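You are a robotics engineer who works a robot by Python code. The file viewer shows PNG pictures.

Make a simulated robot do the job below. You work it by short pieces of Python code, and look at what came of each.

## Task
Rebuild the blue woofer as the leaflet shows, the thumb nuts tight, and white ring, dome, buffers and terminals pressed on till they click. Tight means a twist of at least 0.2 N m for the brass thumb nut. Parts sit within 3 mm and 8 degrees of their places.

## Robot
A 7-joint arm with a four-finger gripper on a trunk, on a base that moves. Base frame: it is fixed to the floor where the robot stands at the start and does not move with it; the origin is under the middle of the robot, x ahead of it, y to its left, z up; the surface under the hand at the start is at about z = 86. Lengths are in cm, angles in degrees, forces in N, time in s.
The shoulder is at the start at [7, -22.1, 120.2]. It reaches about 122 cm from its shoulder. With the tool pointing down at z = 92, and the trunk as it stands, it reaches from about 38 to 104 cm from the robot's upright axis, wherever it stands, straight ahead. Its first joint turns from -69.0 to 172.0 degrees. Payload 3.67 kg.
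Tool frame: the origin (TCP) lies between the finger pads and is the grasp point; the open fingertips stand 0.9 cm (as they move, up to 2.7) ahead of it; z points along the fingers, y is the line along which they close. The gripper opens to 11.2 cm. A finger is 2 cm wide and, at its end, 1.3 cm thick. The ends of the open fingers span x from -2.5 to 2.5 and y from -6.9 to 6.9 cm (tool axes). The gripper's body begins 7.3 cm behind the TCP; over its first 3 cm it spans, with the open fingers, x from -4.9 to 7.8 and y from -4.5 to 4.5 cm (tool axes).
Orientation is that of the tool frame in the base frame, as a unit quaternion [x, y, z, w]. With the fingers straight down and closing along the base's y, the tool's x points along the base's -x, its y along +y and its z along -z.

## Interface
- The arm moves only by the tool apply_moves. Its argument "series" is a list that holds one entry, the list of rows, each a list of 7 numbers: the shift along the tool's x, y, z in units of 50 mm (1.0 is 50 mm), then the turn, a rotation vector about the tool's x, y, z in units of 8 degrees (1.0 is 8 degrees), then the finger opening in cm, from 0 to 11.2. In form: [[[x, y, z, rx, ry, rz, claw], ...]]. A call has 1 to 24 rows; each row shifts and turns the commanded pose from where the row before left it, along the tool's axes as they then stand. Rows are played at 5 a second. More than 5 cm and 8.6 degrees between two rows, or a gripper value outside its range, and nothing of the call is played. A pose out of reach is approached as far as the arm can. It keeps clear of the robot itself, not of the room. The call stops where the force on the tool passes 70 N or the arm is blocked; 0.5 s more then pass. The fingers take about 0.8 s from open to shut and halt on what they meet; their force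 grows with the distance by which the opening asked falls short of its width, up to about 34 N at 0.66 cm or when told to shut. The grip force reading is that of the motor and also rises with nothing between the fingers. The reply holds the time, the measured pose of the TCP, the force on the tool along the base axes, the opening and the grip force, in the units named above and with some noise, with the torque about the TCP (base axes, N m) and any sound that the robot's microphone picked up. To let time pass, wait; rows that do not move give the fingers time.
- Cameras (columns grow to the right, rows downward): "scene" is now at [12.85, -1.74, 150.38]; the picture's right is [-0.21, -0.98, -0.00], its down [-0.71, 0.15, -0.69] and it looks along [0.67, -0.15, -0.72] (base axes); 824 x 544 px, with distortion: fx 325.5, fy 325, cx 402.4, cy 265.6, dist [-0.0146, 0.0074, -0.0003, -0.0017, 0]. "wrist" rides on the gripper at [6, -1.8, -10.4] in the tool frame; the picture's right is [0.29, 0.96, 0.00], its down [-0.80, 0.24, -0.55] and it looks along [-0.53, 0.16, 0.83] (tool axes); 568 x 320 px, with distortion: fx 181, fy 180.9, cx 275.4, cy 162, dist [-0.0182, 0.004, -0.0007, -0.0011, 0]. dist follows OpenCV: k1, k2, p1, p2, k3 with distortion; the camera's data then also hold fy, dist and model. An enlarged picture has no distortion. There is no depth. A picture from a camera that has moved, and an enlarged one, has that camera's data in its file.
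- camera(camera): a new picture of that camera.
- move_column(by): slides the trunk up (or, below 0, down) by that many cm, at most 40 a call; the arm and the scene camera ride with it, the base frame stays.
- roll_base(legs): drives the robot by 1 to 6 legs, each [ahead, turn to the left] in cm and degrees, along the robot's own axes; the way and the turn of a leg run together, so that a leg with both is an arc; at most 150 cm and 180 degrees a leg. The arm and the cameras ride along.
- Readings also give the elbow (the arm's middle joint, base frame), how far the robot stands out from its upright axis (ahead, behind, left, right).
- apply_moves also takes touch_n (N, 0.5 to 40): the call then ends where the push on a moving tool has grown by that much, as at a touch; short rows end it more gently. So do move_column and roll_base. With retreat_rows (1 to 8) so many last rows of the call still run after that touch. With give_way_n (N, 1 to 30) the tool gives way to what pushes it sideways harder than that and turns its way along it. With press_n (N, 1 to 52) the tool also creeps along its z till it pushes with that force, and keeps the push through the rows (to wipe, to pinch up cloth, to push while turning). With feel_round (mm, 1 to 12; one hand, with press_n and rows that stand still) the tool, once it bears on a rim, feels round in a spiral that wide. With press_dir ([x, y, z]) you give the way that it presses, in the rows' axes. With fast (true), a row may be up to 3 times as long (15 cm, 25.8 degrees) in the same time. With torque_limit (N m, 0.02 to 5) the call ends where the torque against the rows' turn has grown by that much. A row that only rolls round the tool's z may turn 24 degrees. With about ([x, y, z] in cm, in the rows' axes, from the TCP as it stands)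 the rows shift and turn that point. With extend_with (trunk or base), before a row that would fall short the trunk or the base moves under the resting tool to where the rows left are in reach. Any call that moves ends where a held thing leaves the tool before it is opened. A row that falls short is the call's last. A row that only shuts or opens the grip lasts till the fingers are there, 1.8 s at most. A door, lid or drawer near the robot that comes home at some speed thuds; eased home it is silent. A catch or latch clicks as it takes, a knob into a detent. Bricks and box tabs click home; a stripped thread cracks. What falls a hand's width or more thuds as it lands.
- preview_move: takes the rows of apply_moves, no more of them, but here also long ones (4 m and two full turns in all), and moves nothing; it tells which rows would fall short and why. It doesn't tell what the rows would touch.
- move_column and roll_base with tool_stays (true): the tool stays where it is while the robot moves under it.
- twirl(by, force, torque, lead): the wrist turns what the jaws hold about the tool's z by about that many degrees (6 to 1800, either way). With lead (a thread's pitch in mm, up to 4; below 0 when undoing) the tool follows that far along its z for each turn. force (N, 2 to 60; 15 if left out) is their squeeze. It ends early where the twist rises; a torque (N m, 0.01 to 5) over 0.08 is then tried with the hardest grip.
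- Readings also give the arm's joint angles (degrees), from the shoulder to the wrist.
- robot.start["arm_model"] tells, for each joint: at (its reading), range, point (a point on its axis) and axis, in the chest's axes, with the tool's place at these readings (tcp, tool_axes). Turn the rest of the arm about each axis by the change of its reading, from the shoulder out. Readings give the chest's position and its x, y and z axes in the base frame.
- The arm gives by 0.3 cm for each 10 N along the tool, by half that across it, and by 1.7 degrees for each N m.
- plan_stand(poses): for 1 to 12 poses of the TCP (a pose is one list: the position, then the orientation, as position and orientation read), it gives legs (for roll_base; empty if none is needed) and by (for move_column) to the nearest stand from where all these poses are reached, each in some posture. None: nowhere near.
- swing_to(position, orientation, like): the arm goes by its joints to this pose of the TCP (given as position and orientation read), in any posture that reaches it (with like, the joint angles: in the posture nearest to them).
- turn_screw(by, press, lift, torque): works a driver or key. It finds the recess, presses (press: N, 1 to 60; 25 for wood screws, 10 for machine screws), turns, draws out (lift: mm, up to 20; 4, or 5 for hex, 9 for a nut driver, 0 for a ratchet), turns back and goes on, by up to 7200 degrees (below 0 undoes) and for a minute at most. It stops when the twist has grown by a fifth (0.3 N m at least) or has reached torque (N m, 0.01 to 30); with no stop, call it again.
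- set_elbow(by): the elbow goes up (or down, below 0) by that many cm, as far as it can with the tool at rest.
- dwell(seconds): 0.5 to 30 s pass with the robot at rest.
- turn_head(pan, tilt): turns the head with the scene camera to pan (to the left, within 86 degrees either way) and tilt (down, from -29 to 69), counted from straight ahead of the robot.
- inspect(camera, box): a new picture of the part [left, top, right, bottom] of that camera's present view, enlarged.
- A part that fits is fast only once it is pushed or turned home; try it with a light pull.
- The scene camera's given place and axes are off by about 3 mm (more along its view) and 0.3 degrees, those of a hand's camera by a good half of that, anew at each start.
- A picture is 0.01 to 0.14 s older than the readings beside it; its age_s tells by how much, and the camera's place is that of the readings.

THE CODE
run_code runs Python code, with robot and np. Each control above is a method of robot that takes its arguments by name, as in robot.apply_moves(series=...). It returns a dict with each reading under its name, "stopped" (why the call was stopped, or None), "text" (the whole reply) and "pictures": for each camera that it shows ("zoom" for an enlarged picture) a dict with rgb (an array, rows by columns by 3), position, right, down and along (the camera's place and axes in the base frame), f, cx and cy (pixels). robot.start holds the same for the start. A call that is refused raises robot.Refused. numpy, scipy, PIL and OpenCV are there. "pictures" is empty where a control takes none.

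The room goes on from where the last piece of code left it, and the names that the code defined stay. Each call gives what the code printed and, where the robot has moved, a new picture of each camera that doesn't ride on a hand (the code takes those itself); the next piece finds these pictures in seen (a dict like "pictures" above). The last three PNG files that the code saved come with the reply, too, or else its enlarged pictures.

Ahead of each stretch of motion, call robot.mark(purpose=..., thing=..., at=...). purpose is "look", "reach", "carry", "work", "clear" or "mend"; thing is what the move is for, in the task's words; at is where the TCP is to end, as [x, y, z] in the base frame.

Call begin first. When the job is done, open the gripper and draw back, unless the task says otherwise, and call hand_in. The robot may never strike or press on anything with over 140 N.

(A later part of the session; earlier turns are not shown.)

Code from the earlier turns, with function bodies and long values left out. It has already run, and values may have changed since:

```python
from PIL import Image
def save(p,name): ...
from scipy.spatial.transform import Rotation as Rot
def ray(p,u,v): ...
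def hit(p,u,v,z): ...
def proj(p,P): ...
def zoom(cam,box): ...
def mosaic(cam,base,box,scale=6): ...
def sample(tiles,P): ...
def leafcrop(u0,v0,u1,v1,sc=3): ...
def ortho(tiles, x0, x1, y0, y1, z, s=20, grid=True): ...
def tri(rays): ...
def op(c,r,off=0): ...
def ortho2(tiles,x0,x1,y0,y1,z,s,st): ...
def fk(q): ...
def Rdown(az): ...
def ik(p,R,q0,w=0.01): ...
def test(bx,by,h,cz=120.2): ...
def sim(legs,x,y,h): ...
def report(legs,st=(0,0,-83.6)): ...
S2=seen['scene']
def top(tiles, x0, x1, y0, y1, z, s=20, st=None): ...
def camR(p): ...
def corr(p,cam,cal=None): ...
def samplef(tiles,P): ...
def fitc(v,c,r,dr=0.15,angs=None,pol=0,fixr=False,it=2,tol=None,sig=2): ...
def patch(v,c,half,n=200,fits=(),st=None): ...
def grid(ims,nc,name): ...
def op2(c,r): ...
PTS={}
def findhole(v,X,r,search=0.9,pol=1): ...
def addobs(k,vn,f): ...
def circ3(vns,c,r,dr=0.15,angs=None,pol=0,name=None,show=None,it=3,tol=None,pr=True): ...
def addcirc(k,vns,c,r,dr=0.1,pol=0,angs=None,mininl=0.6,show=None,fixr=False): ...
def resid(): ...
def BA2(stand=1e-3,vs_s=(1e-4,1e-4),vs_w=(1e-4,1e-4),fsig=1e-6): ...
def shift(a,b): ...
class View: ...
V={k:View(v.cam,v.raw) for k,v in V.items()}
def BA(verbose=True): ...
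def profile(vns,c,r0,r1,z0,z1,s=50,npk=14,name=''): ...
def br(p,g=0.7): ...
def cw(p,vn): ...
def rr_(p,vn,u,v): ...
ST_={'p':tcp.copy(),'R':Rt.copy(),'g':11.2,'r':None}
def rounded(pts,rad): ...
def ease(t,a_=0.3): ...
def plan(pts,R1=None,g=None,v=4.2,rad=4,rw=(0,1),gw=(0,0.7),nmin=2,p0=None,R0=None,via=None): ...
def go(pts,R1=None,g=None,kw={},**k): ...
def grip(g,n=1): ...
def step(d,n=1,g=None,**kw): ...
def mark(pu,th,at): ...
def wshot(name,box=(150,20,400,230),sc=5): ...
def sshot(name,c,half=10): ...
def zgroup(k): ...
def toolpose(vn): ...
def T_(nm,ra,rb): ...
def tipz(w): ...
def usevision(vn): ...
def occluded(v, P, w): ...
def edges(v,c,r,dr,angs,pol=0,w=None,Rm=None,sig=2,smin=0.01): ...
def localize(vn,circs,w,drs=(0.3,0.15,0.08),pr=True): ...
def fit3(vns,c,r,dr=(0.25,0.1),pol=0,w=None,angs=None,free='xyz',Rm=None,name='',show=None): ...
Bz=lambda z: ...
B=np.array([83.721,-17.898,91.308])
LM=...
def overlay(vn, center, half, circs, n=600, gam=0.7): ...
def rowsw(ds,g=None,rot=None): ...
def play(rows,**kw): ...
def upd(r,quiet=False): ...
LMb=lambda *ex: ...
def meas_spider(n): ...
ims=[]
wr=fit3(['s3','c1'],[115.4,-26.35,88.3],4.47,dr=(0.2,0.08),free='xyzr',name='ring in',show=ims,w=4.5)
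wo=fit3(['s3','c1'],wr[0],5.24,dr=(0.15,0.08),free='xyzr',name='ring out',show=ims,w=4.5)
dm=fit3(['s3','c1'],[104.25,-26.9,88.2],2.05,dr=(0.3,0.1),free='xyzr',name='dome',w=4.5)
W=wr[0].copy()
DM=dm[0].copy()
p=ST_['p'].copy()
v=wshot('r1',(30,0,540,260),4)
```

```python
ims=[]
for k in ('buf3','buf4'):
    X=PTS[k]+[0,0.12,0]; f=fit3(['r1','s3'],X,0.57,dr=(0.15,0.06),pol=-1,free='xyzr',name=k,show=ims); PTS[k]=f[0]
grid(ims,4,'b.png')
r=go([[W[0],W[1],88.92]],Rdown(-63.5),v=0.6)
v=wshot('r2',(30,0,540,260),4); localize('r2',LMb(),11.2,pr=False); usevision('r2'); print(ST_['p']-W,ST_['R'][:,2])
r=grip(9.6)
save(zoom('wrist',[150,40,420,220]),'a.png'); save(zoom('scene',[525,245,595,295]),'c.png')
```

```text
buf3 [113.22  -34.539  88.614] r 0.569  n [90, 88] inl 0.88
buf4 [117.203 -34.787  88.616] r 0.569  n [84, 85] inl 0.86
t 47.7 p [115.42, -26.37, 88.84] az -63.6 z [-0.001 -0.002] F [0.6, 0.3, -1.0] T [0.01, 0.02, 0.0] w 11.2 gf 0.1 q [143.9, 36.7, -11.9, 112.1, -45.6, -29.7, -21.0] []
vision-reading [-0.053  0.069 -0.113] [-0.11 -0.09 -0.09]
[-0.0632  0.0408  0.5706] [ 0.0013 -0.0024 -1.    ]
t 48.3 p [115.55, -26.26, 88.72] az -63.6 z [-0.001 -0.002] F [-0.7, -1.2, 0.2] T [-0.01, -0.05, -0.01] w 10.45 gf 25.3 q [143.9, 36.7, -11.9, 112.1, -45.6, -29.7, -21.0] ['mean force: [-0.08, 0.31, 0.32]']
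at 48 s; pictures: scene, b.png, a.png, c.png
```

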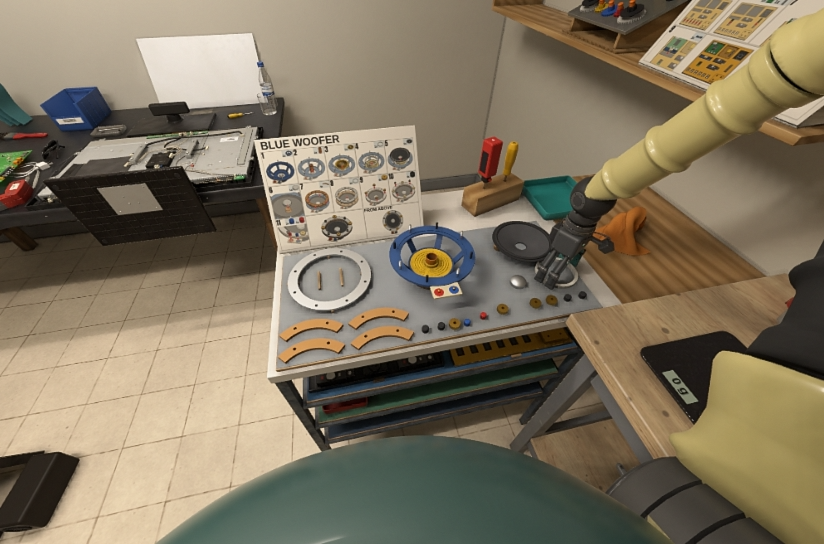

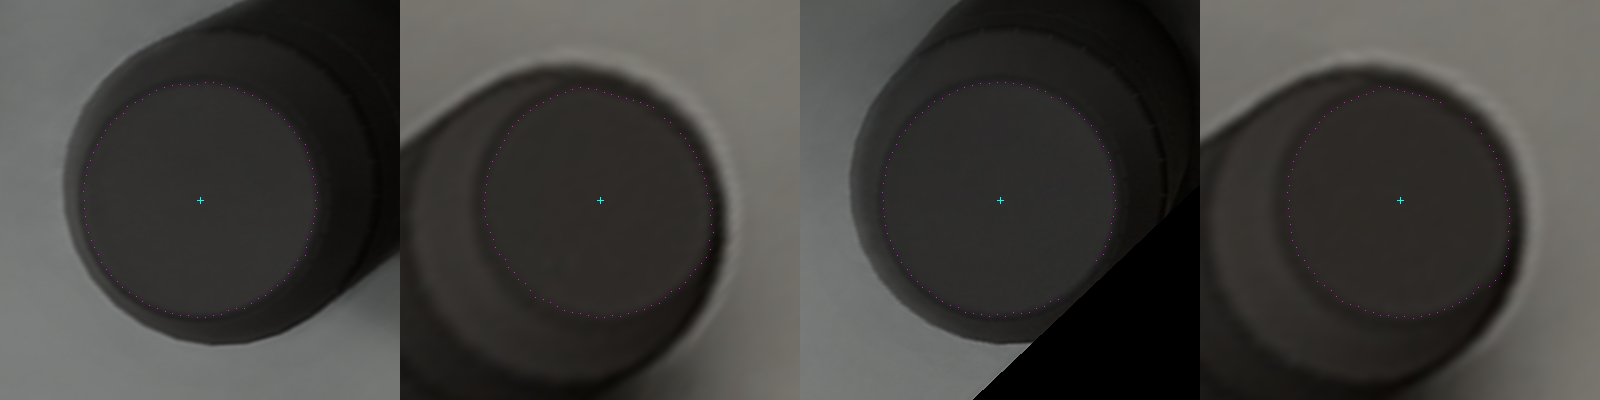

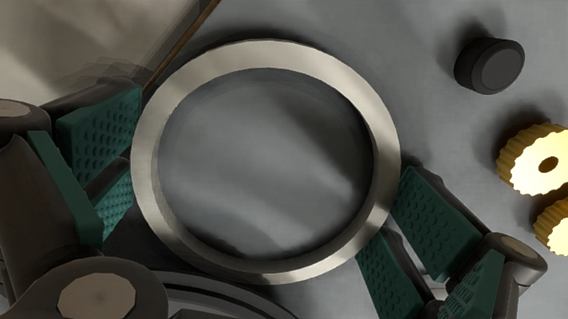

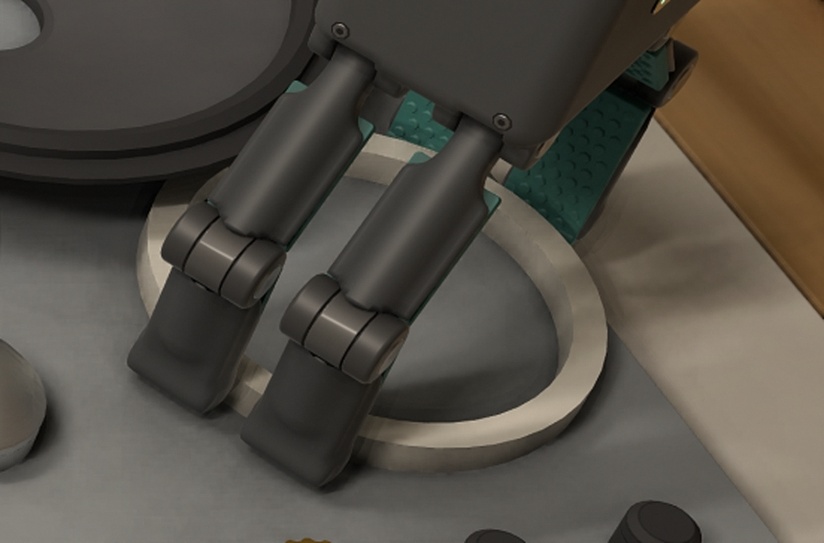

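```python
p=ST_['p'].copy(); u=np.array([0.31,-0.95,0])
mark('carry','white ring',[B[0],B[1],93.0])
r1=plan([p+[0,0,0.8],p+u*2.7+[0,0,0.9],p+u*2.7+[0,0,3.2]],v=1.0,rad=[0.6,0.6])
q=p+u*2.7+[0,0,3.2]
# one flowing path: slow out from under the lip, then brisk
def timed(pts,rad,speeds,R1=None,g=None,rw=(0,1),gw=(0,1),acc=1.2):
    # speeds: list of (arc length from start or, if negative, from the end; cm per row)
    p0,R0,g0=ST_['p'],ST_['R'],ST_['g']; R1=R0 if R1 is None else R1; g=g0 if g is None else g
    cv=rounded([p0]+list(pts),rad); sl=np.r_[0,np.cumsum(np.linalg.norm(np.diff(cv,axis=0),axis=1))]; L=sl[-1]
    s=np.linspace(0,L,2000); ks=[(a_ if a_>=0 else L+a_,b_) for a_,b_ in speeds]; vv=np.interp(s,[k[0] for k in ks],[k[1] for k in ks])
    vv=np.minimum(vv,np.sqrt(2*acc*np.minimum(s,L-s))+0.05); t=np.r_[0,np.cumsum(np.diff(s)/(0.5*(vv[1:]+vv[:-1])))]
    rv=Rot.from_matrix(R1@R0.T).as_rotvec()
    for n in range(int(np.ceil(t[-1])),100):
        tt=np.arange(n+1)/n; si=np.interp(tt*t[-1],t,s); u_=ease((tt-rw[0])/(rw[1]-rw[0]),0.15)
        if np.degrees(np.linalg.norm(rv))*np.diff(u_).max()<=8.4: break
    P=np.stack([np.interp(si,sl,cv[:,k]) for k in range(3)],1); Rs=[Rot.from_rotvec(rv*k).as_matrix()@R0 for k in u_]; G=g0+(g-g0)*np.clip((tt-gw[0])/(gw[1]-gw[0]),0,1)
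    return [list(np.r_[Rs[i].T@(P[i+1]-P[i])/5,np.degrees(Rot.from_matrix(Rs[i].T@Rs[i+1]).as_rotvec())/8,G[i+1]]) for i in range(n)]
rows=timed([p+[0,0,0.85],p+u*2.9+[0,0,0.9],[q[0],q[1],101.5],[B[0],B[1],101.5],[B[0],B[1],94.0]],[0.6,0.6,6,3.5],[(0,0.6),(3.2,0.9),(9,4.2),(-10,4.2),(-4,1.8),(-0.01,1.2)],Rdown(-63.5))
print(len(rows)); r=play(rows)
for k in ('win','wout'): LM.pop(k)
def meas_ring(n):
    v=wshot(n,(30,0,540,260),4); sshot(n+'s',[B[0],B[1],93])
    localize(n,LMb('bore','cupin','cupout'),10.45); usevision(n); p_,R_=ST_['p'],ST_['R']; print(p_,R_[:,2])
    f1=fit3([n,n+'s'],p_+[0,0,-0.57],4.481,dr=(0.2,0.07),w=10.45,free='xyzt',name='ring in'); 
    f2=fit3([n,n+'s'],f1[0],5.245,dr=(0.12,0.07),w=10.45,free='xyzt',name='ring out',Rm=f1[2]); print('err',f1[0]-B,f2[0]-B)
    save(V[n+'s'].raw[0],'b.png'); save(zoom('wrist',[130,20,440,220]),'c.png'); return f1
f=meas_ring('r3')
```

```text
21
t 52.9 p [83.87, -18.09, 94.02] az -63.6 z [-0.001 -0.002] F [1.3, -0.3, -0.6] T [0.01, -0.01, -0.01] w 10.45 gf 33.8 q [139.6, 10.3, 9.3, 115.3, -30.0, -28.6, -2.0] []
r3 dv [ 0.009 -0.022 -0.009  0.038  0.022  0.022] sd [0.004 0.005 0.003 0.016 0.008 0.013] [(10.37, 24, 0.002, 1.0), (8.47, 33, 0.002, 1.0), (7.67, 44, -0.002, 0.7), (1.1, 18, 0.007, 1.0), (0.34, 24, -0.021, 0.8), (0.34, 24, -0.005, 1.0), (0.34, 24, -0.003, 1.0), (0.34, 24, 0.001, 1.0), (0.34, 24, -0.014, 0.7), (0.34, 24, -0.008, 0.8), (0.34, 8, -0.007, 0.2), (0.34, 24, 0.005, 1.0)]
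vision-reading [ 0.072 -0.089  0.008] [-0.11 -0.06 -0.14]
[ 83.8377 -18.0442  94.014 ] [ 0.0008 -0.0024 -1.    ]
ring in [ 83.866 -18.068  93.446] r 4.481 ('n', array([-0.0001,  0.0013,  1.    ])) n [78, 89] inl 0.83
ring out [ 83.87  -18.065  93.443] r 5.245 ('n', array([ 0.0002, -0.0012,  1.    ])) n [49, 88] inl 0.77
err [ 0.1455 -0.1699  2.1384] [ 0.1488 -0.1666  2.1353]
at 53 s; pictures: scene, b.png, c.png
```

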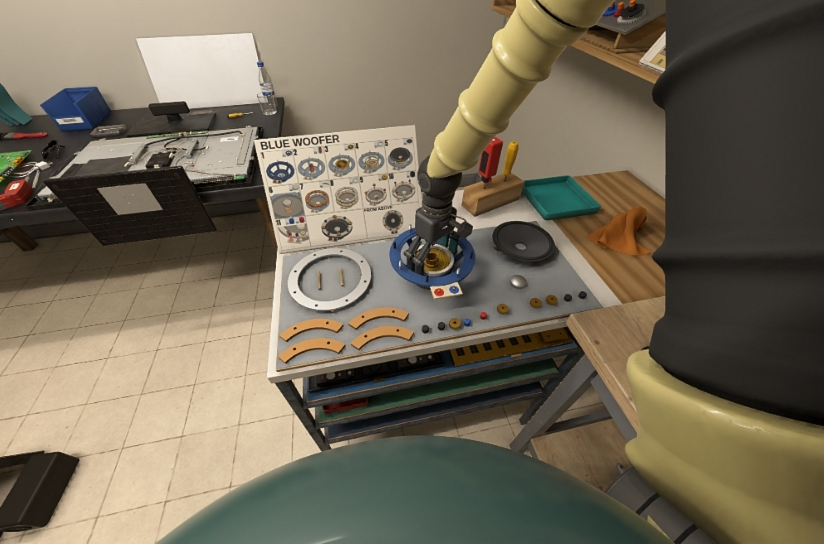

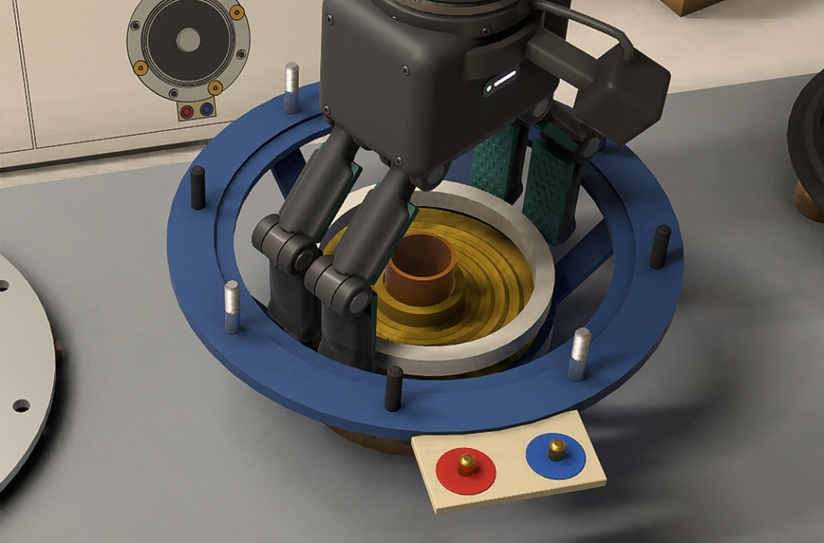

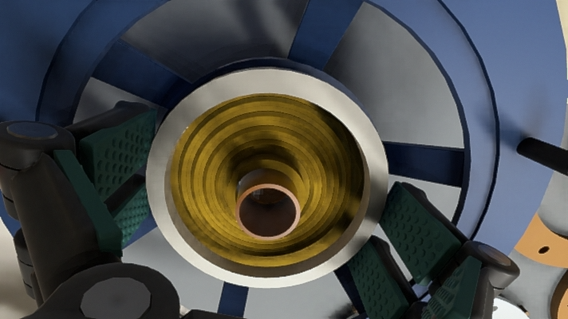

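```python
r=play(rowsw([[-0.09,0.1,-0.3],[-0.057,0.068,-0.3]]))
f=meas_ring('r4')
```

```text
t 53.6 p [83.58, -17.74, 93.4] az -63.6 z [-0.001 -0.002] F [0.1, 0.5, -0.1] T [0.01, -0.02, 0.0] w 10.45 gf 33.2 q [138.9, 10.0, 9.3, 114.8, -30.0, -28.4, -2.0] []
r4 dv [-0.09   0.104 -0.016  0.033 -0.057  0.055] sd [0.004 0.005 0.003 0.014 0.008 0.012] [(10.37, 24, 0.003, 1.0), (8.47, 29, 0.002, 1.0), (7.67, 34, -0.003, 1.0), (1.1, 15, 0.007, 1.0), (0.34, 24, -0.009, 0.9), (0.34, 24, -0.006, 1.0), (0.34, 24, -0.003, 1.0), (0.34, 24, 0.003, 1.0), (0.34, 24, -0.004, 0.9), (0.34, 24, -0.005, 0.8), (0.34, 10, -0.027, 0.3), (0.34, 24, 0.005, 1.0)]
vision-reading [0.011 0.067 0.094] [-0.05 -0.07 -0.02]
[ 83.6687 -17.768   93.5034] [ 0.0015 -0.003  -1.    ]
ring in [ 83.7   -17.789  92.947] r 4.481 ('n', array([-0.0023,  0.0034,  1.    ])) n [78, 89] inl 0.83
ring out [ 83.705 -17.785  92.942] r 5.245 ('n', array([-0.0009,  0.0011,  1.    ])) n [50, 90] inl 0.69
err [-0.0205  0.1088  1.6395] [-0.0162  0.1128  1.6338]
at 54 s; pictures: scene, b.png, c.png
```

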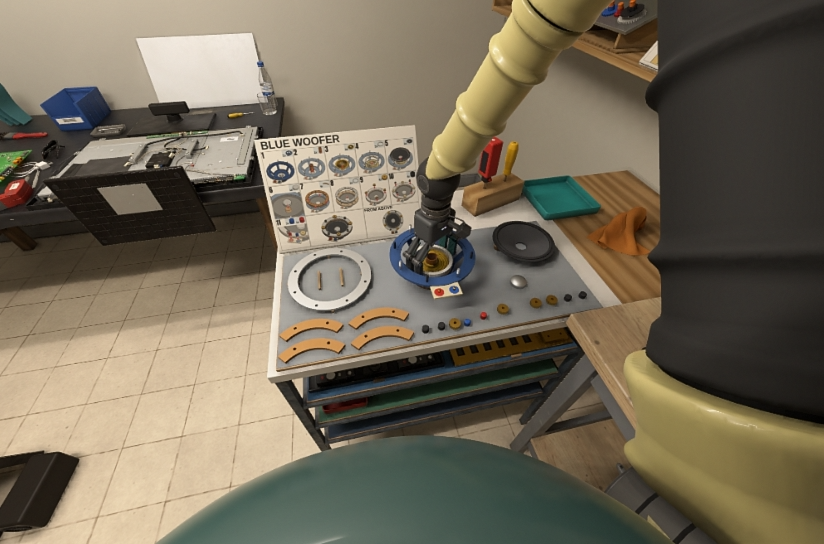

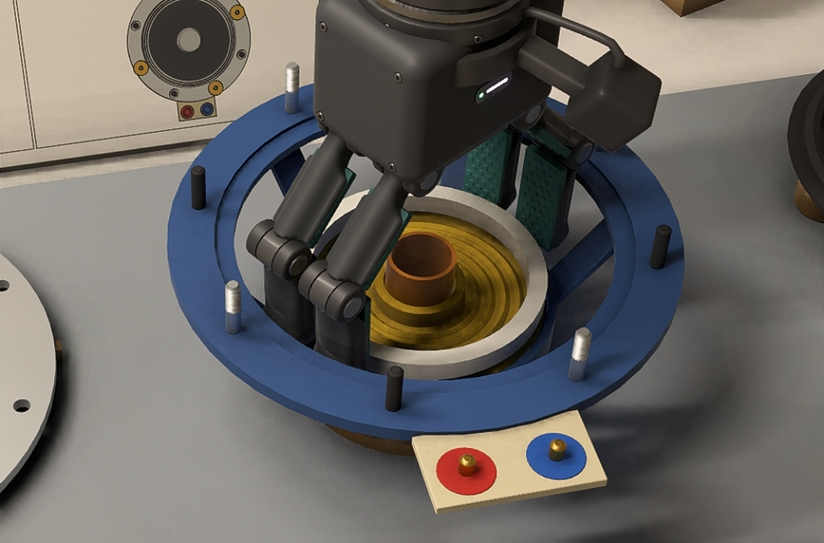

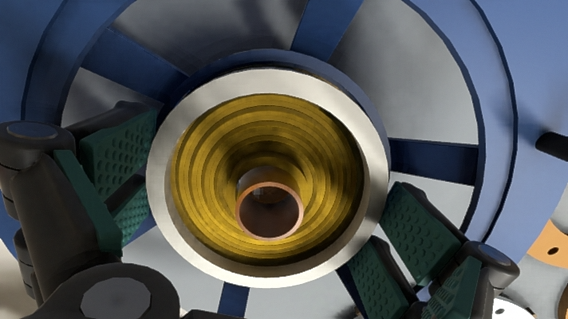

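```python
r=play(rowsw([[0.02,-0.09,-0.12]]+[[0,0,-0.12]]*8),touch_n=5)
f=meas_ring('r5')
```

```text
t 55.5 p [83.78, -17.94, 92.98] az -63.6 z [-0.001 -0.002] F [-0.7, -0.4, -0.1] T [0.04, 0.03, 0.0] w 10.45 gf 33.9 q [138.5, 9.9, 9.2, 114.9, -30.1, -27.8, -1.9] ['heard: snap', "stopped in row 7: the force on the tool changed by as much as was asked; the commanded pose now lies on the row's line, as far along as the tool got"]
r5 dv [-0.006  0.041  0.048  0.155  0.017  0.04 ] sd [0.004 0.006 0.003 0.016 0.008 0.012] [(10.37, 23, 0.005, 1.0), (8.47, 28, 0.001, 1.0), (7.67, 34, -0.003, 1.0), (1.1, 13, 0.006, 1.0), (0.34, 24, -0.01, 1.0), (0.34, 24, -0.009, 1.0), (0.34, 24, -0.001, 1.0), (0.34, 24, 0.0, 1.0), (0.34, 24, -0.021, 0.8), (0.34, 24, -0.011, 0.8), (0.34, 12, 0.033, 0.5), (0.34, 24, 0.005, 1.0)]
vision-reading [-0.094  0.067  0.069] [-0.04 -0.14 -0.06]
[ 83.6865 -17.873   93.0487] [ 0.0013 -0.0024 -1.    ]
ring in [ 83.721 -17.893  92.49 ] r 4.481 ('n', array([-0.0007,  0.0026,  1.    ])) n [78, 89] inl 0.80
ring out [ 83.723 -17.893  92.486] r 5.245 ('n', array([-0.0007, -0.0004,  1.    ])) n [49, 89] inl 0.80
err [-0.0001  0.0047  1.1824] [0.0024 0.0053 1.1777]
at 55 s; pictures: scene, b.png, c.png
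```

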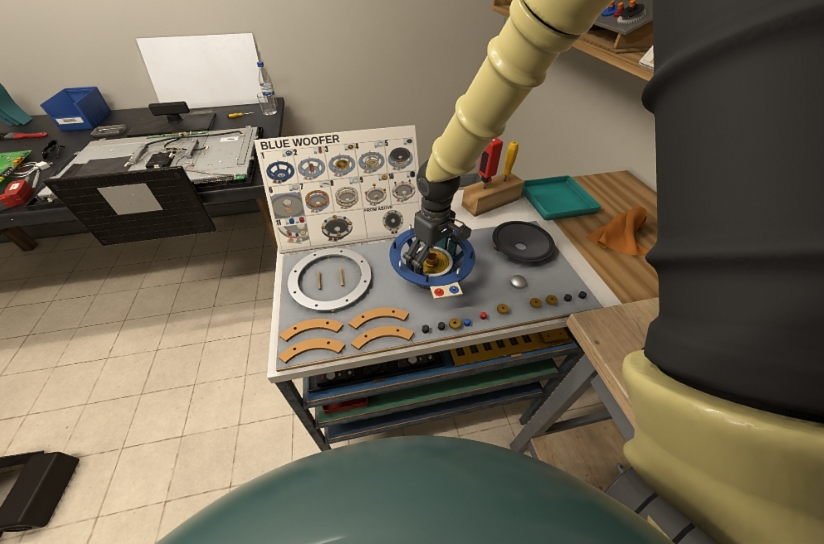

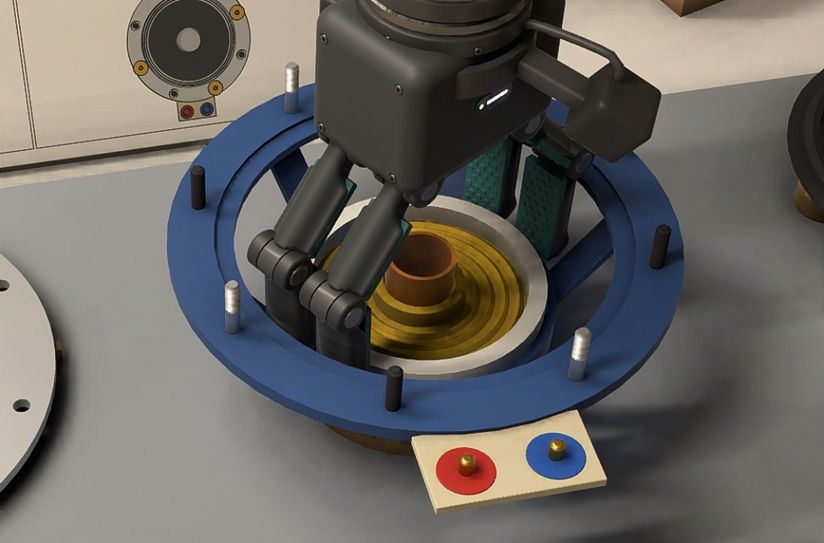

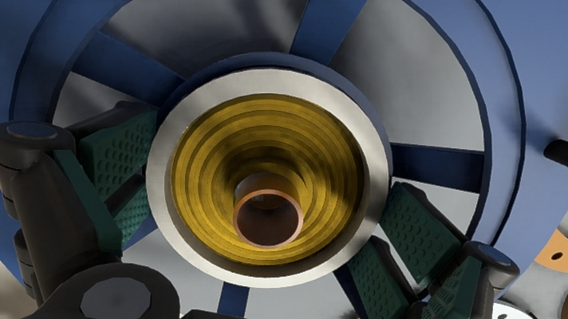

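```python
mark('work','white ring',ST_['p']+[0,0,0.1])
r=play(rowsw([[0,0,0.06]]*6),touch_n=3)
sshot('t',[B[0],B[1],93]); f1=fit3(['t'],Bz(92.49),4.481,dr=(0.3,0.07),free='xy',name='ring in')
save(V['t'].raw[0],'b.png')
```

```text
t 56.3 p [83.79, -17.94, 92.98] az -63.6 z [-0.001 -0.002] F [-1.3, -0.5, 0.4] T [-0.01, 0.0, 0.0] w 10.45 gf 33.4 q [138.5, 9.9, 9.2, 114.9, -30.0, -27.8, -1.9] ["stopped in row 1: the force on the tool changed by as much as was asked; the commanded pose now lies on the row's line, as far along as the tool got"]
ring in [ 83.716 -17.902  92.49 ] r 4.481  n [88] inl 0.65
at 56 s; pictures: scene, b.png
```

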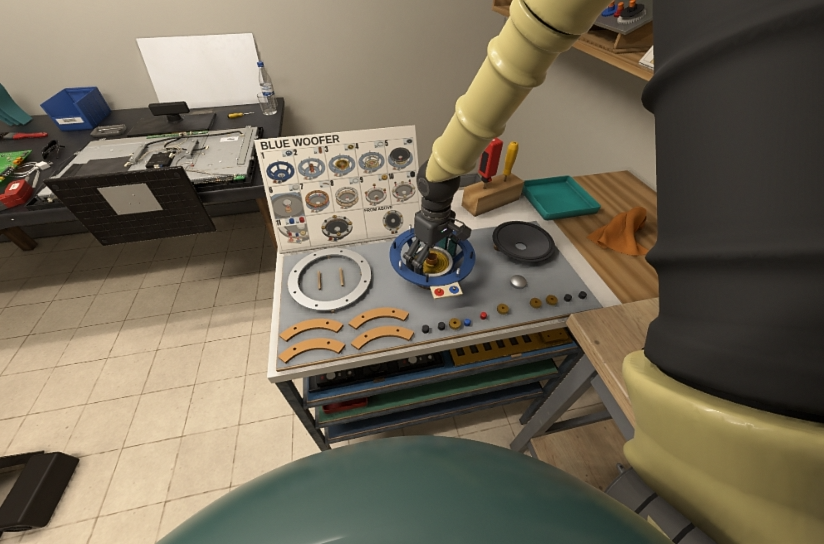

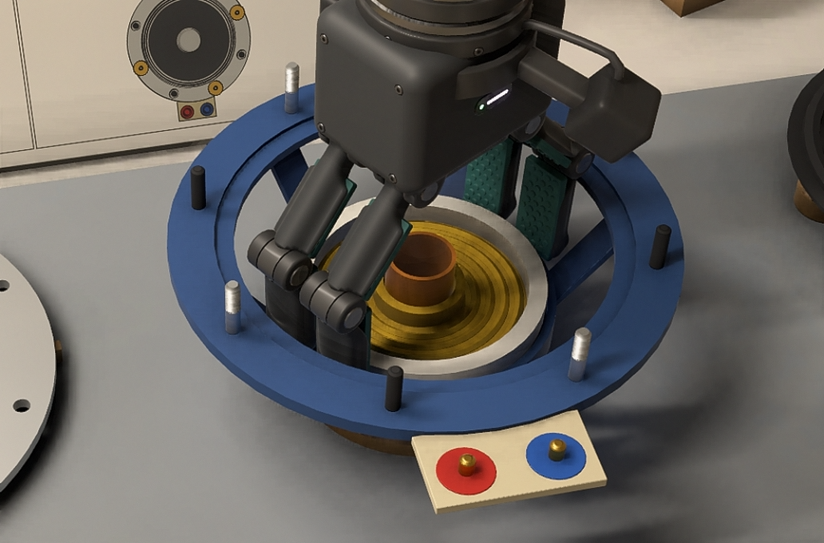

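```python
p0_=ST_['p'].copy()
r=play(rowsw([[0,0,0.09],[0,0,0.08],[0,0,0],[0,0,0],[0,0,0]]))
sshot('t',[B[0],B[1],93]); f1=fit3(['t'],Bz(92.49),4.481,dr=(0.3,0.07),free='xy',name='ring in')
save(V['t'].raw[0],'b.png')
```

```text
t 57.3 p [83.78, -17.95, 92.98] az -63.6 z [-0.001 -0.002] F [2.3, 1.8, -4.8] T [0.04, -0.02, 0.04] w 10.45 gf 33.2 q [138.6, 9.8, 9.2, 115.0, -30.0, -27.7, -1.9] ['mean force: [2.13, 1.68, -3.9]']
ring in [ 83.725 -17.906  92.49 ] r 4.481  n [89] inl 0.75
at 57 s; pictures: scene, b.png
```

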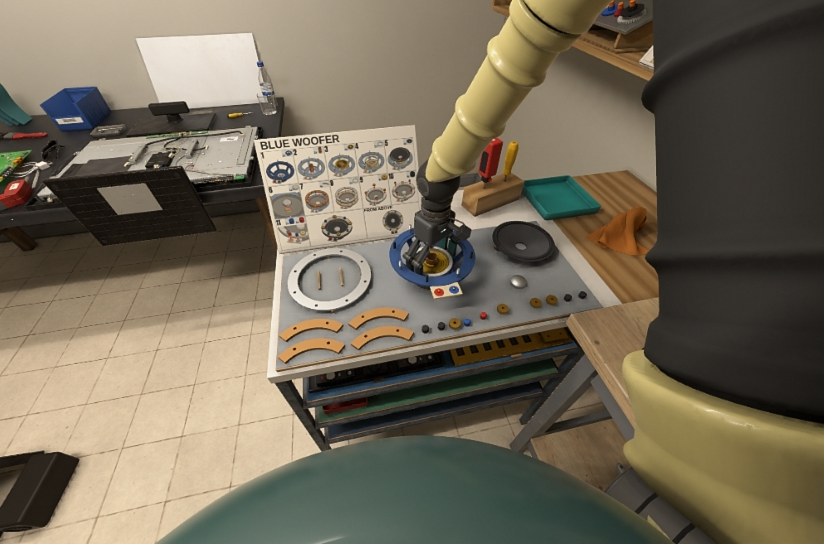

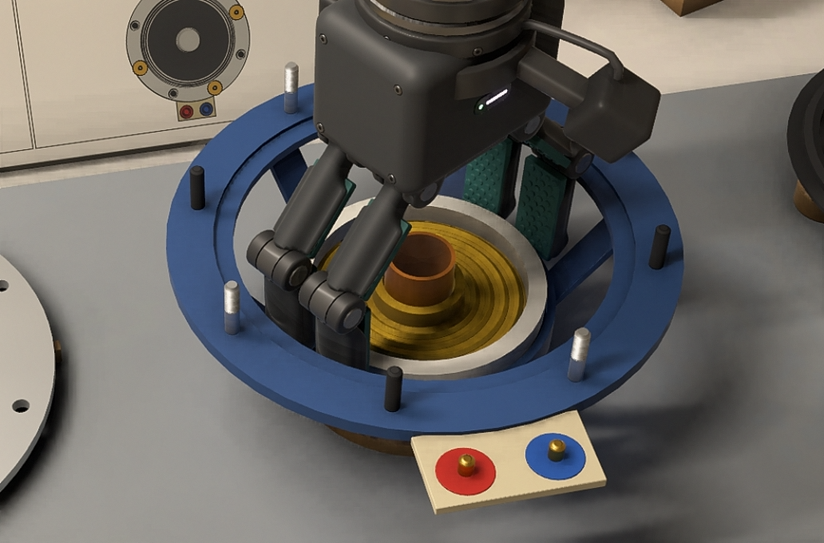

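```python
CN=np.array([111.70,-14.835,89.997])
im=profile(['c1','c3','p4','s3','s0'],CN,6.2,8.9,89.3,90.8,s=150,name='cone',npk=12)
Image.fromarray(im).save('a.png')
def crop(vn,center,half,n=700,gam=0.5): return overlay(vn,center,half,[],n,gam)
e=lambda az,r,z: np.array([CN[0]+r*np.cos(np.radians(az)),CN[1]+r*np.sin(np.radians(az)),z])
grid([crop('r1',e(-60,7.5,90.1),3),crop('c1',e(-60,7.5,90.1),3),crop('c3',e(180,7.5,89.5),3),crop('c1',e(200,7.5,90.1),3)],2,'b.png')
```

```text
cone [(6.84, 90.07, 0.18), (6.98, 90.25, 0.19), (7.18, 89.78, 0.14), (7.33, 90.41, 0.15), (7.38, 89.65, 0.13), (7.69, 90.25, 0.16), (7.8, 90.38, 0.16), (8.01, 90.26, 0.13), (8.38, 90.0, 0.2), (8.44, 89.9, 0.2), (8.63, 89.69, 0.13), (8.79, 89.62, 0.13)]
at 57 s; pictures: a.png, b.png
```

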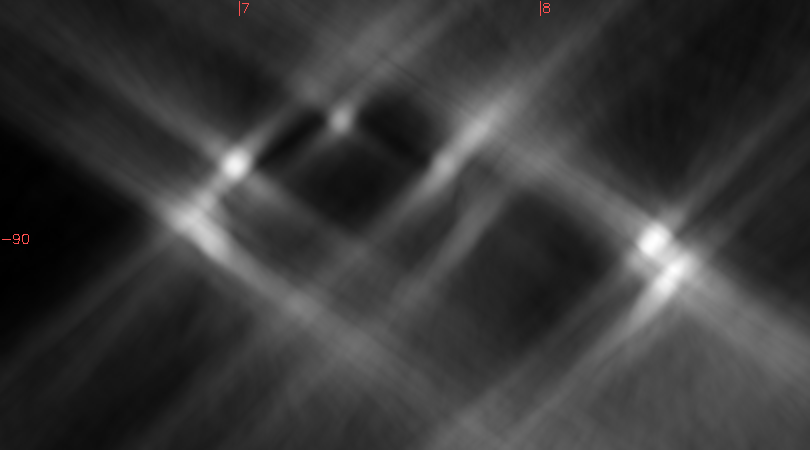

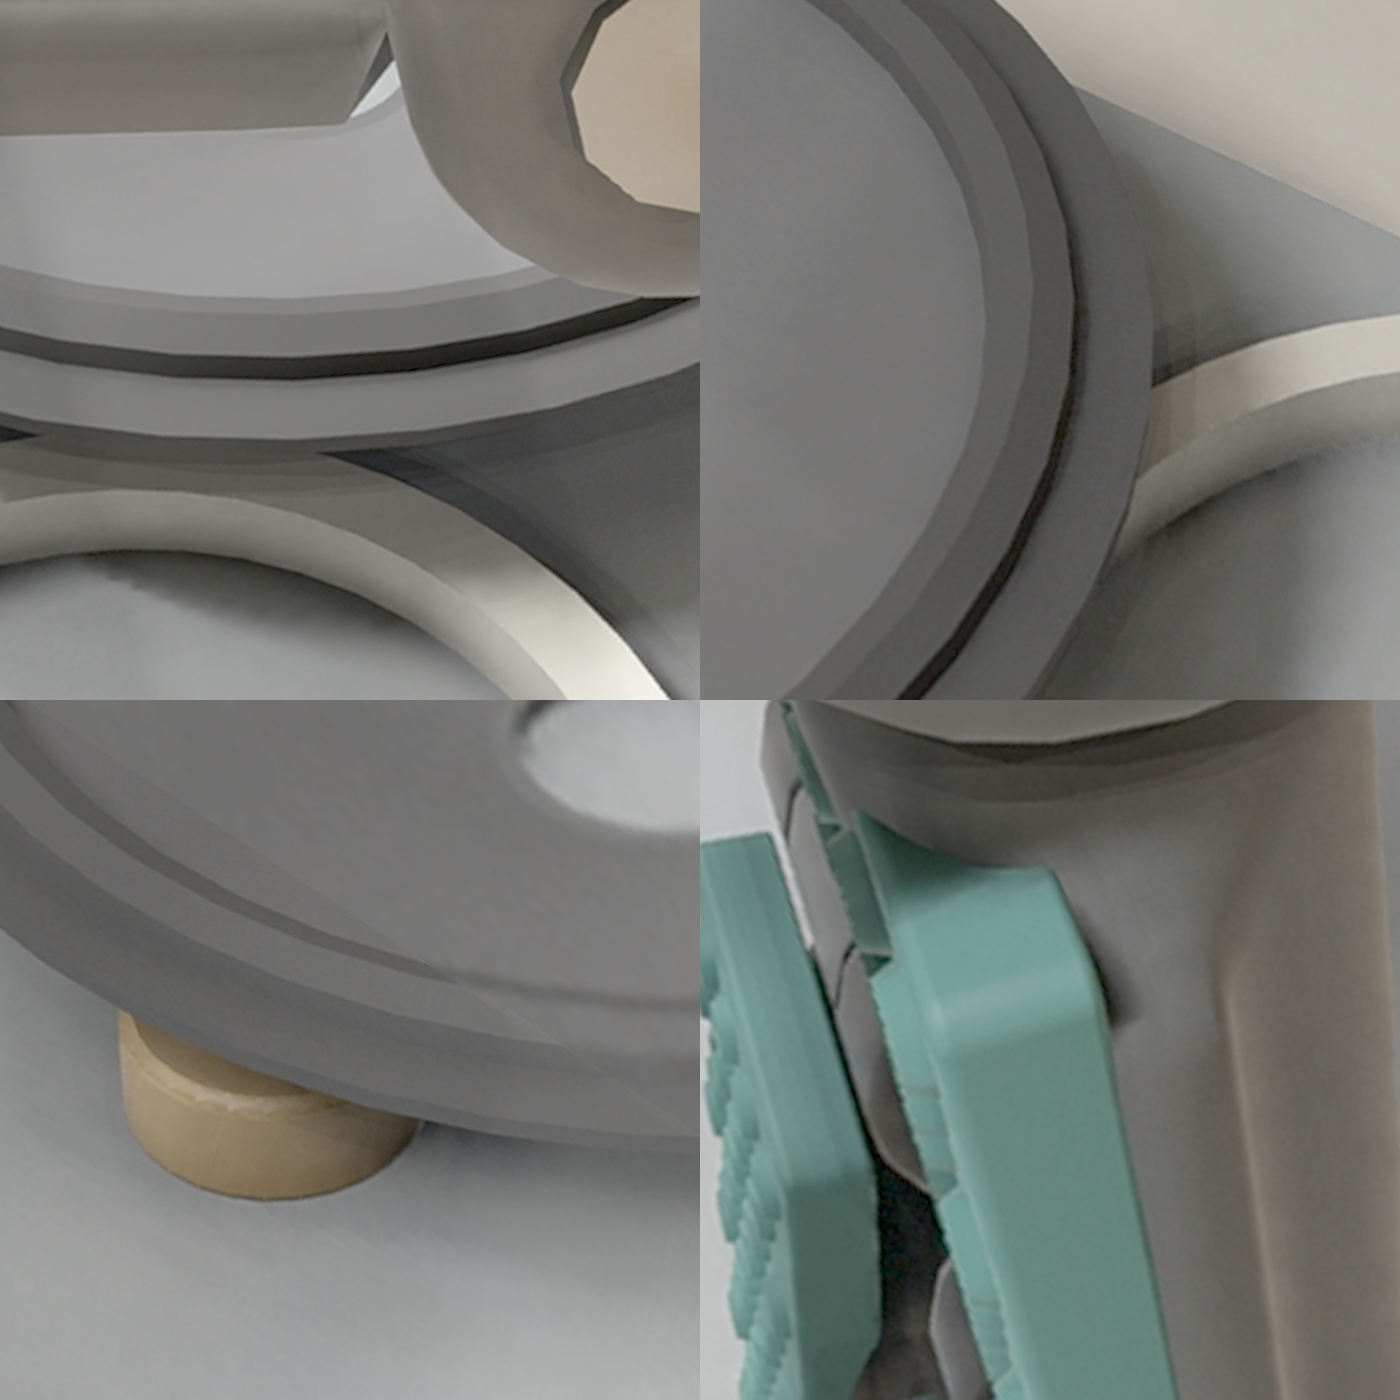

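```python
def tipz(w): return 2.62-0.96*(5.6-np.sqrt(5.6**2-(w/2+1.33-2.8)**2))
beta=np.radians(131.5); phi=np.radians(15); er=np.array([np.cos(beta),np.sin(beta),0]); ez=np.array([0,0,1.])
zt=-np.sin(phi)*er-np.cos(phi)*ez; yt=np.cos(phi)*er-np.sin(phi)*ez; Rc=np.stack([np.cross(yt,zt),yt,zt],1)
Pc=CN+8.01*er+2.305*ez
print(Pc,Rc[:,0])
print('holder',hit(S2,474,216,86),hit(S2,521,203,86),hit(S2,462,205,86))
p=ST_['p'].copy()
mark('clear','white ring',[p[0],p[1],100])
r=grip(10.9)
mark('reach','cone',Pc)
rows=timed([[p[0],p[1],102],[Pc[0],Pc[1],102],Pc+[0,0,1.3]],[3,5],[(0,1.5),(5,2.5),(10,3.6),(-8,3.6),(-0.01,1.5)],Rc,3.4,rw=(0.25,0.92),gw=(0.3,0.75))
print(len(rows)); print(robot.preview_move(series=[[[float(x) for x in q] for q in rows]])['text'])
```

```text
[106.3924  -8.8359  92.302 ] [-0.749  -0.6626  0.    ]
holder [106.2564   3.1697  86.    ] [124.427    5.4596  86.    ] [104.8567   9.6862  86.    ]
t 58.8 p [83.83, -17.95, 92.95] az -63.6 z [-0.001 -0.002] F [0.4, 0.3, 0.3] T [-0.01, 0.01, 0.0] w 10.91 gf 0.0 q [138.5, 9.9, 9.1, 115.0, -30.0, -27.7, -2.0] ['mean force: [0.01, 1.16, -0.61]']
16
every row is in reach
at 59 s; pictures: scene
```

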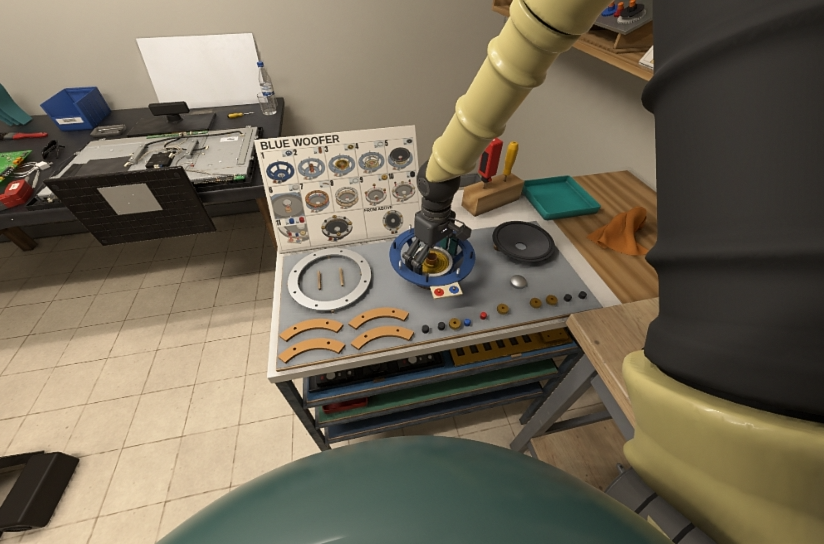

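```python
ST_['p']=np.array([83.71,-17.89,93.12]); p=ST_['p'].copy()
rows=timed([[p[0],p[1],103],[Pc[0],Pc[1],103],Pc+[0,0,1.3]],[3.5,5],[(0,1.5),(5,2.5),(10,3.6),(-8,3.6),(-0.01,1.5)],Rc,3.4,rw=(0.28,0.92),gw=(0.32,0.75))
def trace(rows,pr=True):
    p,R=ST_['p'].copy(),ST_['R'].copy(); out=[]
    for q in rows:
        p=p+R@np.array(q[:3])*5; R=R@Rot.from_rotvec(np.radians(np.array(q[3:6])*8)).as_matrix(); w=q[6]
        tips=np.array([p+R@[x,s*(w/2+y),tipz(w)] for x in(-2.5,2.5) for s in(1,-1) for y in(0,1.3)]); rr=np.linalg.norm(tips[:,:2]-B[:2],axis=1)
        if pr: print(p.round(1),'w %.1f'%w,'tip z %.1f'%tips[:,2].min(),'r %.1f..%.1f'%(rr.min(),rr.max()))
        out.append((tips[:,2].min(),rr.min(),rr.max()))
    return np.array(out)
o=trace(rows)
assert all((z>98.2) or (b_<7.6) or (a_>11.5) for z,a_,b_ in o)
r=play(rows)
LM['win']=(Bz(92.49),4.481,0); LM['wout']=(Bz(92.49),5.245,0); LM.pop('bore'); LM.pop('cupin')
LM['ridge1']=(CN+[0,0,0.253],6.98,0); LM['ridge2']=(CN+[0,0,0.253],7.69,0)
def side(vn,center,half,n=800,extra=[]):
    return overlay(vn,center,half,extra,n,0.5)
v=wshot('k1',(30,0,540,260),4); sshot('k1s',Pc,3); localize('k1',LMb(),3.4); usevision('k1'); print(ST_['p']-Pc,np.degrees(Rot.from_matrix(ST_['R']@Rc.T).as_rotvec()))
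save(v.full,'a.png'); grid([side('k1s',CN+7.3*er+[0,0,1],4.5),side('k1',CN+7.3*er+[0,0,0.5],4.5)],2,'b.png')
```

```text
[ 83.7 -17.9  93.7] w 10.9 tip z 92.7 r 6.0..7.2
[ 83.7 -17.9  95.2] w 10.9 tip z 94.1 r 6.0..7.2
[ 83.7 -17.9  97. ] w 10.9 tip z 96.0 r 6.0..7.2
[ 83.7 -17.9  99.2] w 10.9 tip z 98.2 r 6.0..7.2
[ 84.2 -17.7 101.7] w 10.9 tip z 100.7 r 5.5..7.7
[ 86.7 -16.7 103. ] w 10.3 tip z 101.6 r 3.1..10.0
[ 89.7 -15.5 103. ] w 9.3 tip z 101.0 r 1.7..12.8
[ 92.6 -14.3 103. ] w 8.3 tip z 100.6 r 3.9..15.6
[ 95.5 -13.2 103. ] w 7.2 tip z 100.2 r 7.4..18.4
[ 98.5 -12.  103. ] w 6.2 tip z 100.0 r 11.0..21.1
[101.4 -10.8 103. ] w 5.2 tip z 99.8 r 14.7..23.8
[104.2  -9.7 102.5] w 4.2 tip z 99.2 r 18.2..26.5
[106.1  -9.  100.2] w 3.4 tip z 97.0 r 20.6..28.1
[106.4  -8.8  97.7] w 3.4 tip z 94.4 r 21.1..28.3
[106.4  -8.8  95.7] w 3.4 tip z 92.4 r 21.3..28.1
[106.4  -8.8  94.2] w 3.4 tip z 90.9 r 21.3..28.1
[106.4  -8.8  93.6] w 3.4 tip z 90.3 r 21.3..28.1
t 62.6 p [106.4, -8.7, 93.76] az -138.2 z [ 0.171 -0.185] F [-0.5, -0.2, 0.3] T [-0.02, 0.02, 0.04] w 3.43 gf 0.1 q [129.0, 5.5, -12.5, 89.9, -8.3, -47.2, 38.6] []
k1 dv [-0.022 -0.081  0.037  0.138  0.028  0.004] sd [0.014 0.021 0.014 0.045 0.062 0.09 ] [(1.5, 17, 0.001, 0.8), (8.38, 67, -0.0, 1.0), (6.98, 75, -0.0, 0.9), (7.69, 69, -0.004, 0.8)]
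vision-reading [-0.08   0.019  0.072] [0.18 0.11 0.25]
[-0.0774  0.0596  1.4192] [0.3116 0.1454 0.3525]
at 63 s; pictures: scene, a.png, b.png
```

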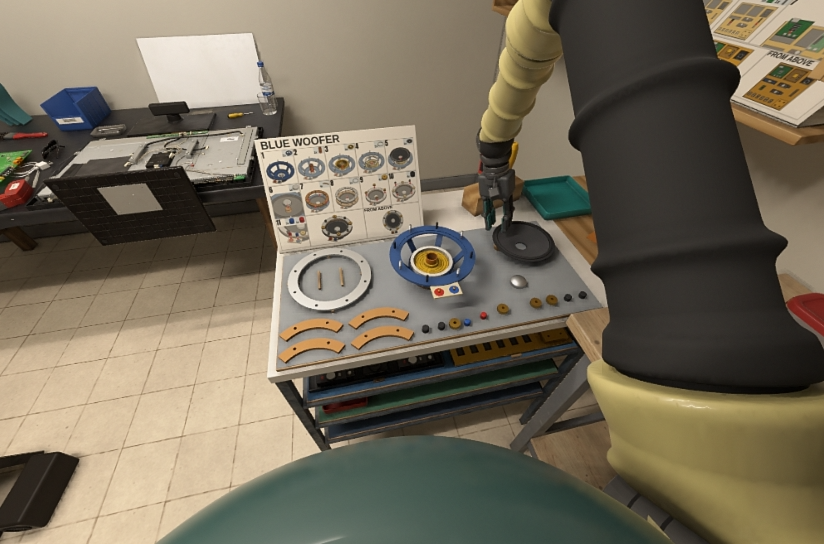

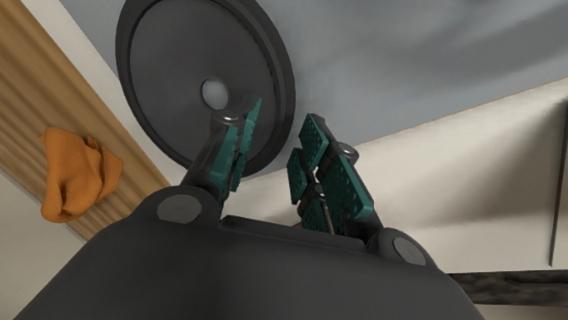

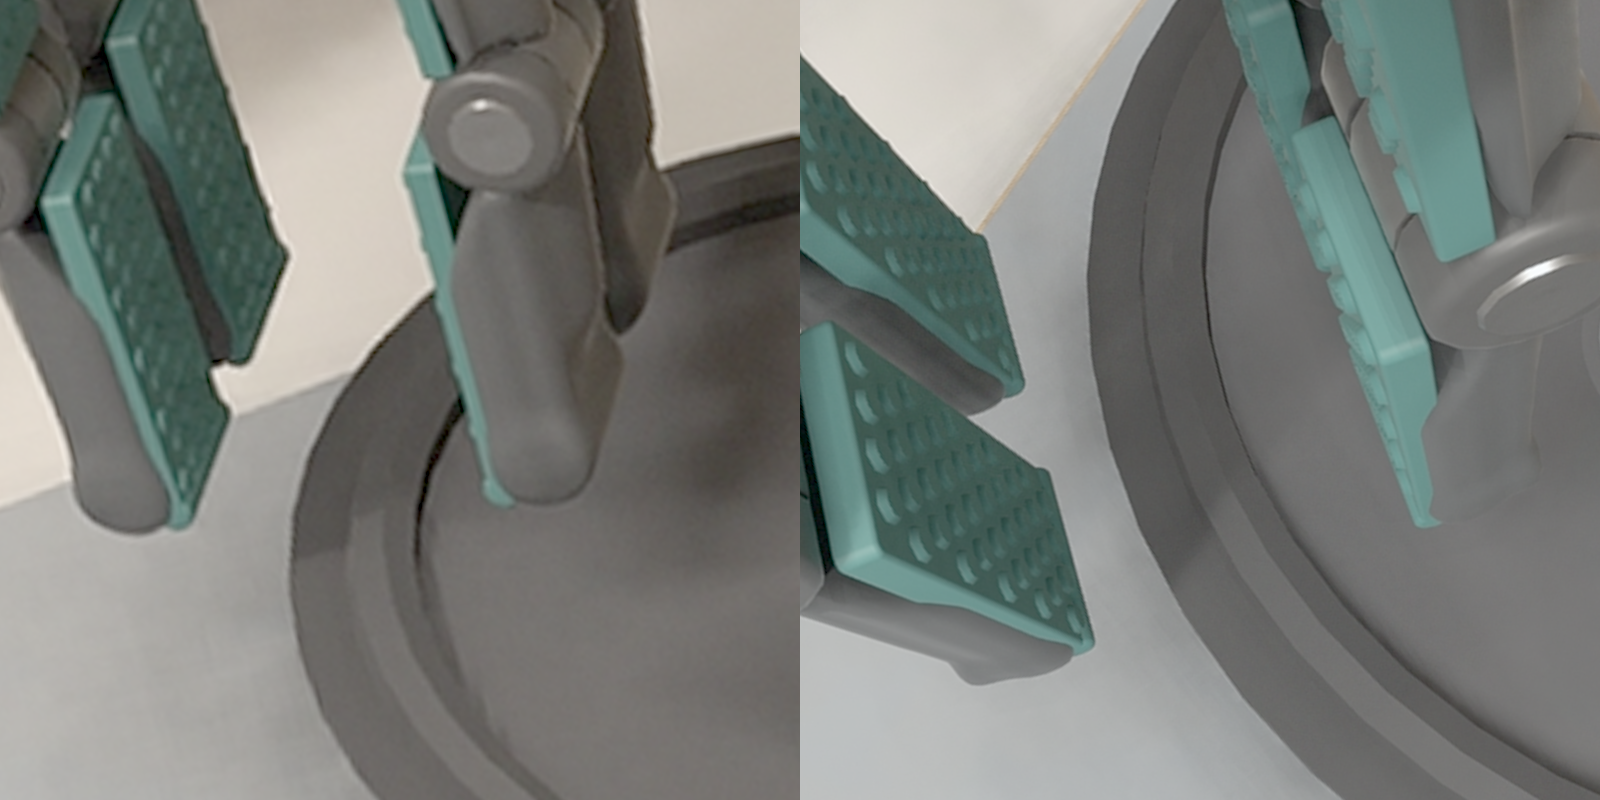

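```python
def oray(vn,center,half,n,u,v_):
    o,R=V[vn].pose(); z=np.array(center)-o; z/=np.linalg.norm(z)
    x=np.cross(z,[0,0,1.]) if abs(z[2])<0.98 else R[:,0]-z*(z@R[:,0]); x/=np.linalg.norm(x); y=np.cross(z,x)
    P=np.array(center)+(u-n/2)*2*half/n*x+(v_-n/2)*2*half/n*y; return o,P-o
p_,R_=ST_['p'],ST_['R']; et=Rc[:,0]
for nm,a_,b_ in [('inner',(490,501),(622,526)),('outer',(184,526),(290,650)),('outer2',(229,413),(246,470)),('outer3',(244,362),(222,390)),('outer4',(288,257),(184,236))]:
    X,e_=tri([oray('k1s',CN+7.3*er+[0,0,1],4.5,800,*a_),oray('k1',CN+7.3*er+[0,0,0.5],4.5,800,*b_)])
    print(nm,e_,'tool',(R_.T@(X-p_)).round(3),'cone frame',np.round([(X-CN)@et,(X-CN)@er,(X-CN)[2]],3))
print(tipz(3.43))
```

```text
inner [0.009 0.009] tool [ 2.447 -1.763  2.52 ] cone frame [2.448 5.748 1.729]
outer [0.007 0.007] tool [2.472 1.806 2.53 ] cone frame [2.492 9.197 0.815]
outer2 [0.002 0.002] tool [0.468 1.744 2.486] cone frame [0.488 9.16  0.877]
outer3 [0.017 0.017] tool [-0.53   1.79   2.509] cone frame [-0.51   9.206  0.845]
outer4 [0.009 0.009] tool [-2.58   1.75   2.538] cone frame [-2.56   9.172  0.83 ]
2.614852535678112
at 63 s; pictures: none, as the robot has not moved
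```

```python
def tipz(w): return 2.56-0.95*(5.6-np.sqrt(5.6**2-(w/2+1.33-2.8)**2))
Pc=CN+7.34*er-0.216*ez-2.54*zt
r=go([Pc],Rc,2.9,v=0.55)
v=wshot('k2',(30,0,540,260),4); sshot('k2s',Pc,3); localize('k2',LMb(),2.9); usevision('k2'); d=ST_['p']-Pc; print('err t,r,z',np.round([d@et,d@er,d[2]],3),np.degrees(Rot.from_matrix(ST_['R']@Rc.T).as_rotvec()))
grid([side('k2s',CN+7.3*er+[0,0,0.5],4.5),side('k2',CN+7.3*er+[0,0,0.2],4.5)],2,'b.png')
```

```text
t 64.2 p [106.23, -8.76, 92.24] az -138.7 z [ 0.174 -0.193] F [-0.2, 1.3, -0.7] T [-0.02, 0.01, 0.01] w 2.92 gf 0.1 q [127.6, 5.2, -12.6, 89.6, -8.0, -46.6, 39.2] []
k2 dv [ 0.044 -0.003 -0.046  0.01  -0.063 -0.033] sd [0.013 0.02  0.015 0.042 0.065 0.094] [(1.5, 17, 0.003, 1.0), (8.38, 63, 0.0, 0.9), (6.98, 67, 0.003, 1.0), (7.69, 63, -0.007, 0.7)]
vision-reading [-0.136 -0.02  -0.047] [-0.01 -0.06 -0.13]
err t,r,z [ 0.137  0.128 -0.046] [ 0.0187 -0.1254 -0.2077]
at 64 s; pictures: scene, b.png
```

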